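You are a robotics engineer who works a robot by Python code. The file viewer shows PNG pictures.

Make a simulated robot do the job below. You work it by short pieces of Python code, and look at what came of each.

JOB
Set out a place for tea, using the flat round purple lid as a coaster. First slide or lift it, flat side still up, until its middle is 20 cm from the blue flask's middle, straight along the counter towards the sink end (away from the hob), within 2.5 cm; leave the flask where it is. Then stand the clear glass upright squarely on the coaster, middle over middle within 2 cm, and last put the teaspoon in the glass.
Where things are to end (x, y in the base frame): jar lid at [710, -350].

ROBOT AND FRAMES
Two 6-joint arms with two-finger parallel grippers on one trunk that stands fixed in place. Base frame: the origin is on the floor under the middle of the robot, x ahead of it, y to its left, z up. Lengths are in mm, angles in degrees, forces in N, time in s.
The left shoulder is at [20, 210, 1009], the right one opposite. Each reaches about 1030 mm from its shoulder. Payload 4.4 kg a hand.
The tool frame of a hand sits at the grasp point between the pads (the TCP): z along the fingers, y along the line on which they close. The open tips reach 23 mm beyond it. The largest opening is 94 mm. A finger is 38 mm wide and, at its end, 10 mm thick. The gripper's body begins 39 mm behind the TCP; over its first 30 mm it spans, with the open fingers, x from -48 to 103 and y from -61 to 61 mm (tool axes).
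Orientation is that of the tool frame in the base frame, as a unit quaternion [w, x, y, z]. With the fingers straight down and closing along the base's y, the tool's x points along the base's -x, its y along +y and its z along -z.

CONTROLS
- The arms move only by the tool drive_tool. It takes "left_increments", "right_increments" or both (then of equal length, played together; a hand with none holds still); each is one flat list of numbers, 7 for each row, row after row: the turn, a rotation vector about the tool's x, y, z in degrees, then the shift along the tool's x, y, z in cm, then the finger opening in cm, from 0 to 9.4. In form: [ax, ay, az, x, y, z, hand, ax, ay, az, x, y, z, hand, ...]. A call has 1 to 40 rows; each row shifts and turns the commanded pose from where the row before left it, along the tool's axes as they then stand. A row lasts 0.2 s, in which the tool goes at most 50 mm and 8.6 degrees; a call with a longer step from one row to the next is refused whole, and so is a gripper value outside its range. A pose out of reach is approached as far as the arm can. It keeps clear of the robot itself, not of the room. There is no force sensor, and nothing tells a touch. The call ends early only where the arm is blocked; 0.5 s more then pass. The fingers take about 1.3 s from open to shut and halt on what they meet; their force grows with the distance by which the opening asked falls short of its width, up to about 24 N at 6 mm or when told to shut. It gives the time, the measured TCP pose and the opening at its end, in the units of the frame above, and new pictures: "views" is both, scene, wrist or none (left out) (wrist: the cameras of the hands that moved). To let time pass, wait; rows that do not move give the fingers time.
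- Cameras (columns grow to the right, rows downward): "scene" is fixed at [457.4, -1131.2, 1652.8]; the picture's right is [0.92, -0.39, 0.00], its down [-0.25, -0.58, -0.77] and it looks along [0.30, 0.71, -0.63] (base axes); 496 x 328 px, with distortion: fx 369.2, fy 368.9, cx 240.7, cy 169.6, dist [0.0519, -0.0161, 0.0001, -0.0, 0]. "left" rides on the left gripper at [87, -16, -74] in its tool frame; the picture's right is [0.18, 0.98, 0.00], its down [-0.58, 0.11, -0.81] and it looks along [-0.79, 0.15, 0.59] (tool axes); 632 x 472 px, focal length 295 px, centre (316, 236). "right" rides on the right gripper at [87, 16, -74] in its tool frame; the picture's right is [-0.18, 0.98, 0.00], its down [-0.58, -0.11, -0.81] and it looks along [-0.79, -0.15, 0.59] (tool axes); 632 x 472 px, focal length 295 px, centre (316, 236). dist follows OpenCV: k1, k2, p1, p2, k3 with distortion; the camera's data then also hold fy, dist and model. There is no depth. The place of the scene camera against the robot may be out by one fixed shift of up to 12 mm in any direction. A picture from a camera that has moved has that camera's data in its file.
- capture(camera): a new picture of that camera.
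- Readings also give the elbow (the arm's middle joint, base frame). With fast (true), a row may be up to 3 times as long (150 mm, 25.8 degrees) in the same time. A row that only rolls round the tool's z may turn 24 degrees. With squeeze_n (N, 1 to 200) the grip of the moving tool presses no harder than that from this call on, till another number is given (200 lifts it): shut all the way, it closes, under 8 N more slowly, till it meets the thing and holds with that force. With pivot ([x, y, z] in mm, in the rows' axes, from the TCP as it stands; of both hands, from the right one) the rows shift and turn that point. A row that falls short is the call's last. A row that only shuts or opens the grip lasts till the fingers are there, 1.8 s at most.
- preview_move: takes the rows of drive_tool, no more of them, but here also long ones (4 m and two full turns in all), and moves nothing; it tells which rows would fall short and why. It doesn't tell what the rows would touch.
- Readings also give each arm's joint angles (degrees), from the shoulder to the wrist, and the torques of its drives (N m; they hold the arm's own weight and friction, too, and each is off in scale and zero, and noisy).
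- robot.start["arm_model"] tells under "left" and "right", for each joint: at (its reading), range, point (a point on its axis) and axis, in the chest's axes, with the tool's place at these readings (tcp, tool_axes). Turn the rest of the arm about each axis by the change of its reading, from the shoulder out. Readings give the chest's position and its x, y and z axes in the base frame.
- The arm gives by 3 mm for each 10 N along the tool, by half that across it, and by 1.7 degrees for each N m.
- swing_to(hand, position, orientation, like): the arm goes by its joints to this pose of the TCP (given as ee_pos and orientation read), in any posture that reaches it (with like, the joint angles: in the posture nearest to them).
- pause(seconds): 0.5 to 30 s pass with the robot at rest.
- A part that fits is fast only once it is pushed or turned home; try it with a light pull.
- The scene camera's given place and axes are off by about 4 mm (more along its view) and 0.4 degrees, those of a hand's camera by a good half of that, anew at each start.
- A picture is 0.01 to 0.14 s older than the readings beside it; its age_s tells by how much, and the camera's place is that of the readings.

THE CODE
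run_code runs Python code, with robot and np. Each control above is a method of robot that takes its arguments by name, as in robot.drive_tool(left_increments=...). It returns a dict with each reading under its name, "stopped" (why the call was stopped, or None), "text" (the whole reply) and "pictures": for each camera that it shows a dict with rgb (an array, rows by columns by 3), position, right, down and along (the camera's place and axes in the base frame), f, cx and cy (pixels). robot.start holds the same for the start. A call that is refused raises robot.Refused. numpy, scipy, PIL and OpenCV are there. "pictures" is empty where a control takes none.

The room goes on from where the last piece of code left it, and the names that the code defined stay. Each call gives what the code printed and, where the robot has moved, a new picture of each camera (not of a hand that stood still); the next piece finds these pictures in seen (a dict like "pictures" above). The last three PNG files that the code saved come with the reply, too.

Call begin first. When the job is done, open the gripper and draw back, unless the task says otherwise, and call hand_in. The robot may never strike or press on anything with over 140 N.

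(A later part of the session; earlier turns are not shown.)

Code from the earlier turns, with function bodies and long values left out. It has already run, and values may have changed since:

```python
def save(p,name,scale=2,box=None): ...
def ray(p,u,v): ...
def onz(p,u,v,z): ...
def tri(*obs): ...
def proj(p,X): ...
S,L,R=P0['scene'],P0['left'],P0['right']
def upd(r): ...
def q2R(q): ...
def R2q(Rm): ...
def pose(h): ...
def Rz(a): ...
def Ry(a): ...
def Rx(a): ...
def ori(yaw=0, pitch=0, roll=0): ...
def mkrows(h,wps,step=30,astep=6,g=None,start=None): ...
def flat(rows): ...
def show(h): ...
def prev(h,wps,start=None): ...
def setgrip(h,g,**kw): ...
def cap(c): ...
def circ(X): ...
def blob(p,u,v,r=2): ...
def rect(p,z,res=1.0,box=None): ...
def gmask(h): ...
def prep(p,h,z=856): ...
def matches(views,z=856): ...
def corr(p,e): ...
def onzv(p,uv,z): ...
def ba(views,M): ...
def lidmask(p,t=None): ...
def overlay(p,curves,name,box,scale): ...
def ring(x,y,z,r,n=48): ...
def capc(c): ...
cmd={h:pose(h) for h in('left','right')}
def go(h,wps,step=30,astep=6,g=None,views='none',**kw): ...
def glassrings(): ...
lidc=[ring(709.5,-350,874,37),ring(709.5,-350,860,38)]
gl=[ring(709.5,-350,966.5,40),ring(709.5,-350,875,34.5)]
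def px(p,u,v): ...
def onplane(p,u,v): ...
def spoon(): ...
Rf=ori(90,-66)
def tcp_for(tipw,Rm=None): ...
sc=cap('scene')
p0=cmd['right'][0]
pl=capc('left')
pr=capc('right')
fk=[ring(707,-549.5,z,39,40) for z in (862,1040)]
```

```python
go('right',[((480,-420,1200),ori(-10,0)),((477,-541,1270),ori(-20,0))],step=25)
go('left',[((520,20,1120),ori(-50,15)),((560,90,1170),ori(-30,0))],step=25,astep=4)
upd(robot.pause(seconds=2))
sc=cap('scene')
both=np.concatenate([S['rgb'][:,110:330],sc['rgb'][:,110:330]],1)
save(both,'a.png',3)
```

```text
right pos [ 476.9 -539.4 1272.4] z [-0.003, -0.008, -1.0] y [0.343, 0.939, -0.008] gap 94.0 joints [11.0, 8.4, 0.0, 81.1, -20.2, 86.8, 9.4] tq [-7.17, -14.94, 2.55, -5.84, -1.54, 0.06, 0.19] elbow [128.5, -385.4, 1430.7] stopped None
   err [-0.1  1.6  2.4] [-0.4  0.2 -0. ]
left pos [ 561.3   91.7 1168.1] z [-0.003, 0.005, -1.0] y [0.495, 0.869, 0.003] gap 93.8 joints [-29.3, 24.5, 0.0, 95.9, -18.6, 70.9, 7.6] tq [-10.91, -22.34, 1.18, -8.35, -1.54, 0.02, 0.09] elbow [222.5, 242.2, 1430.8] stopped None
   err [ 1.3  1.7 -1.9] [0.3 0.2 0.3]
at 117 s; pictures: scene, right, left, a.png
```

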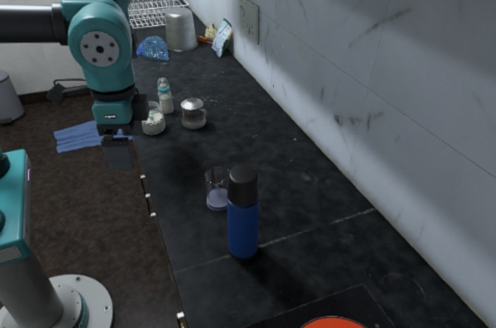

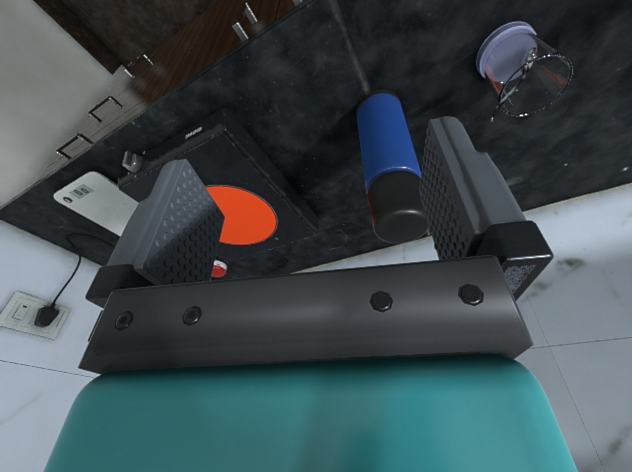

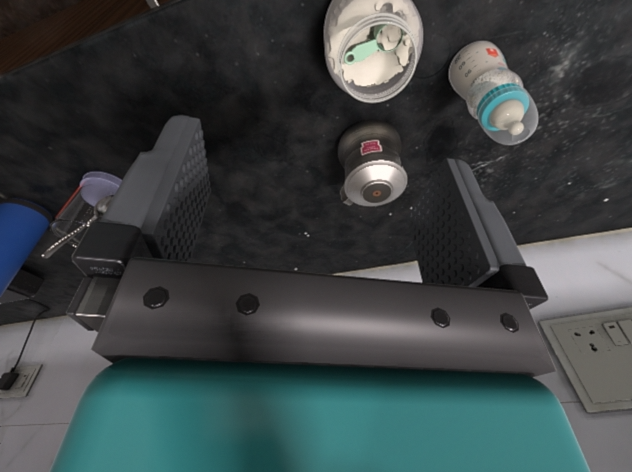

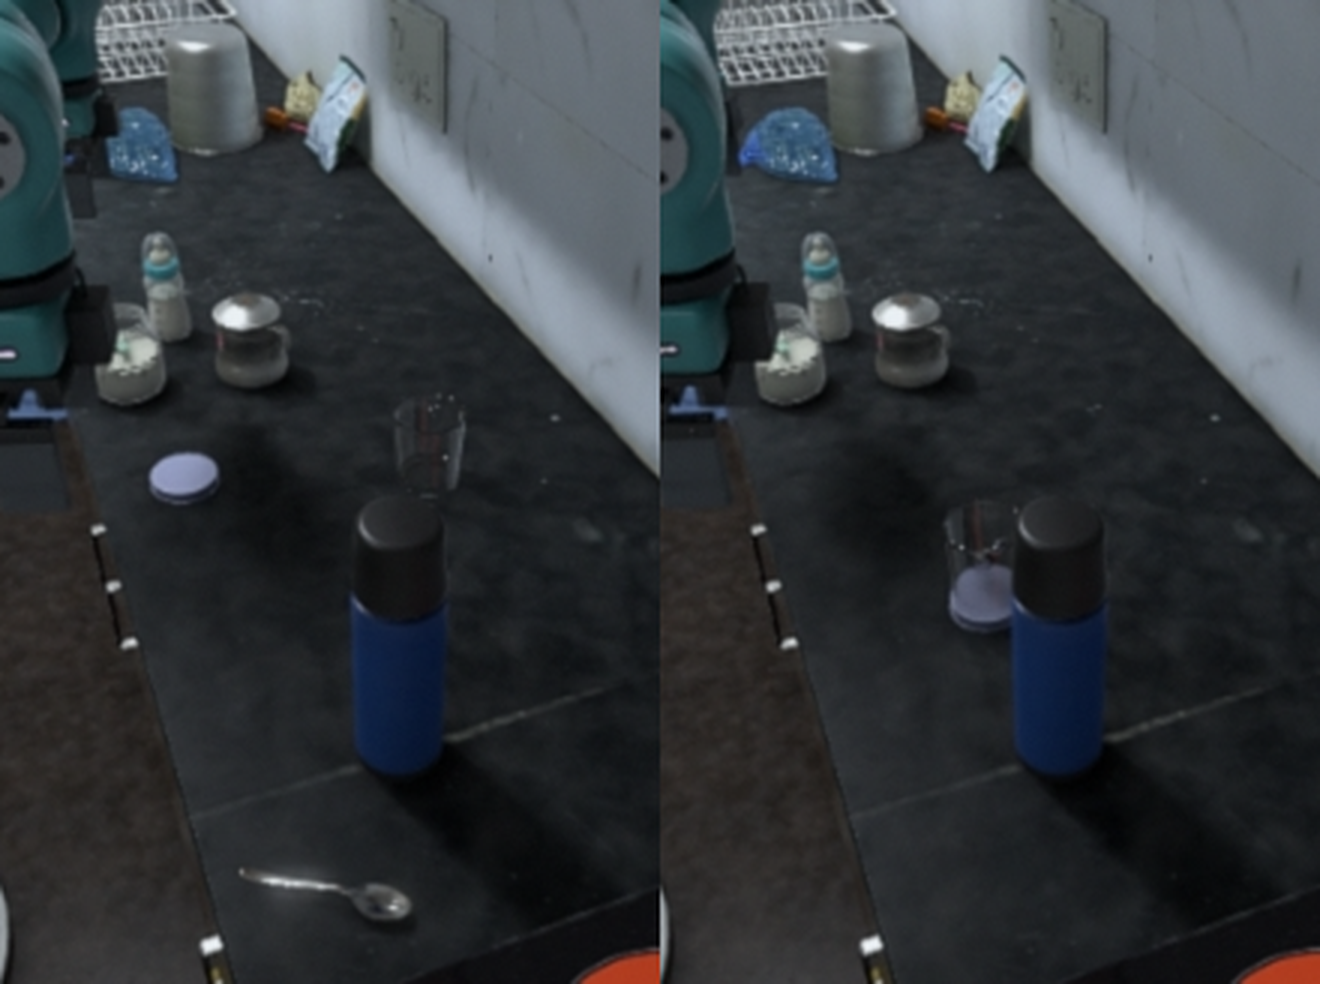

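Request:
hand_in()

```text
Handed in.
```

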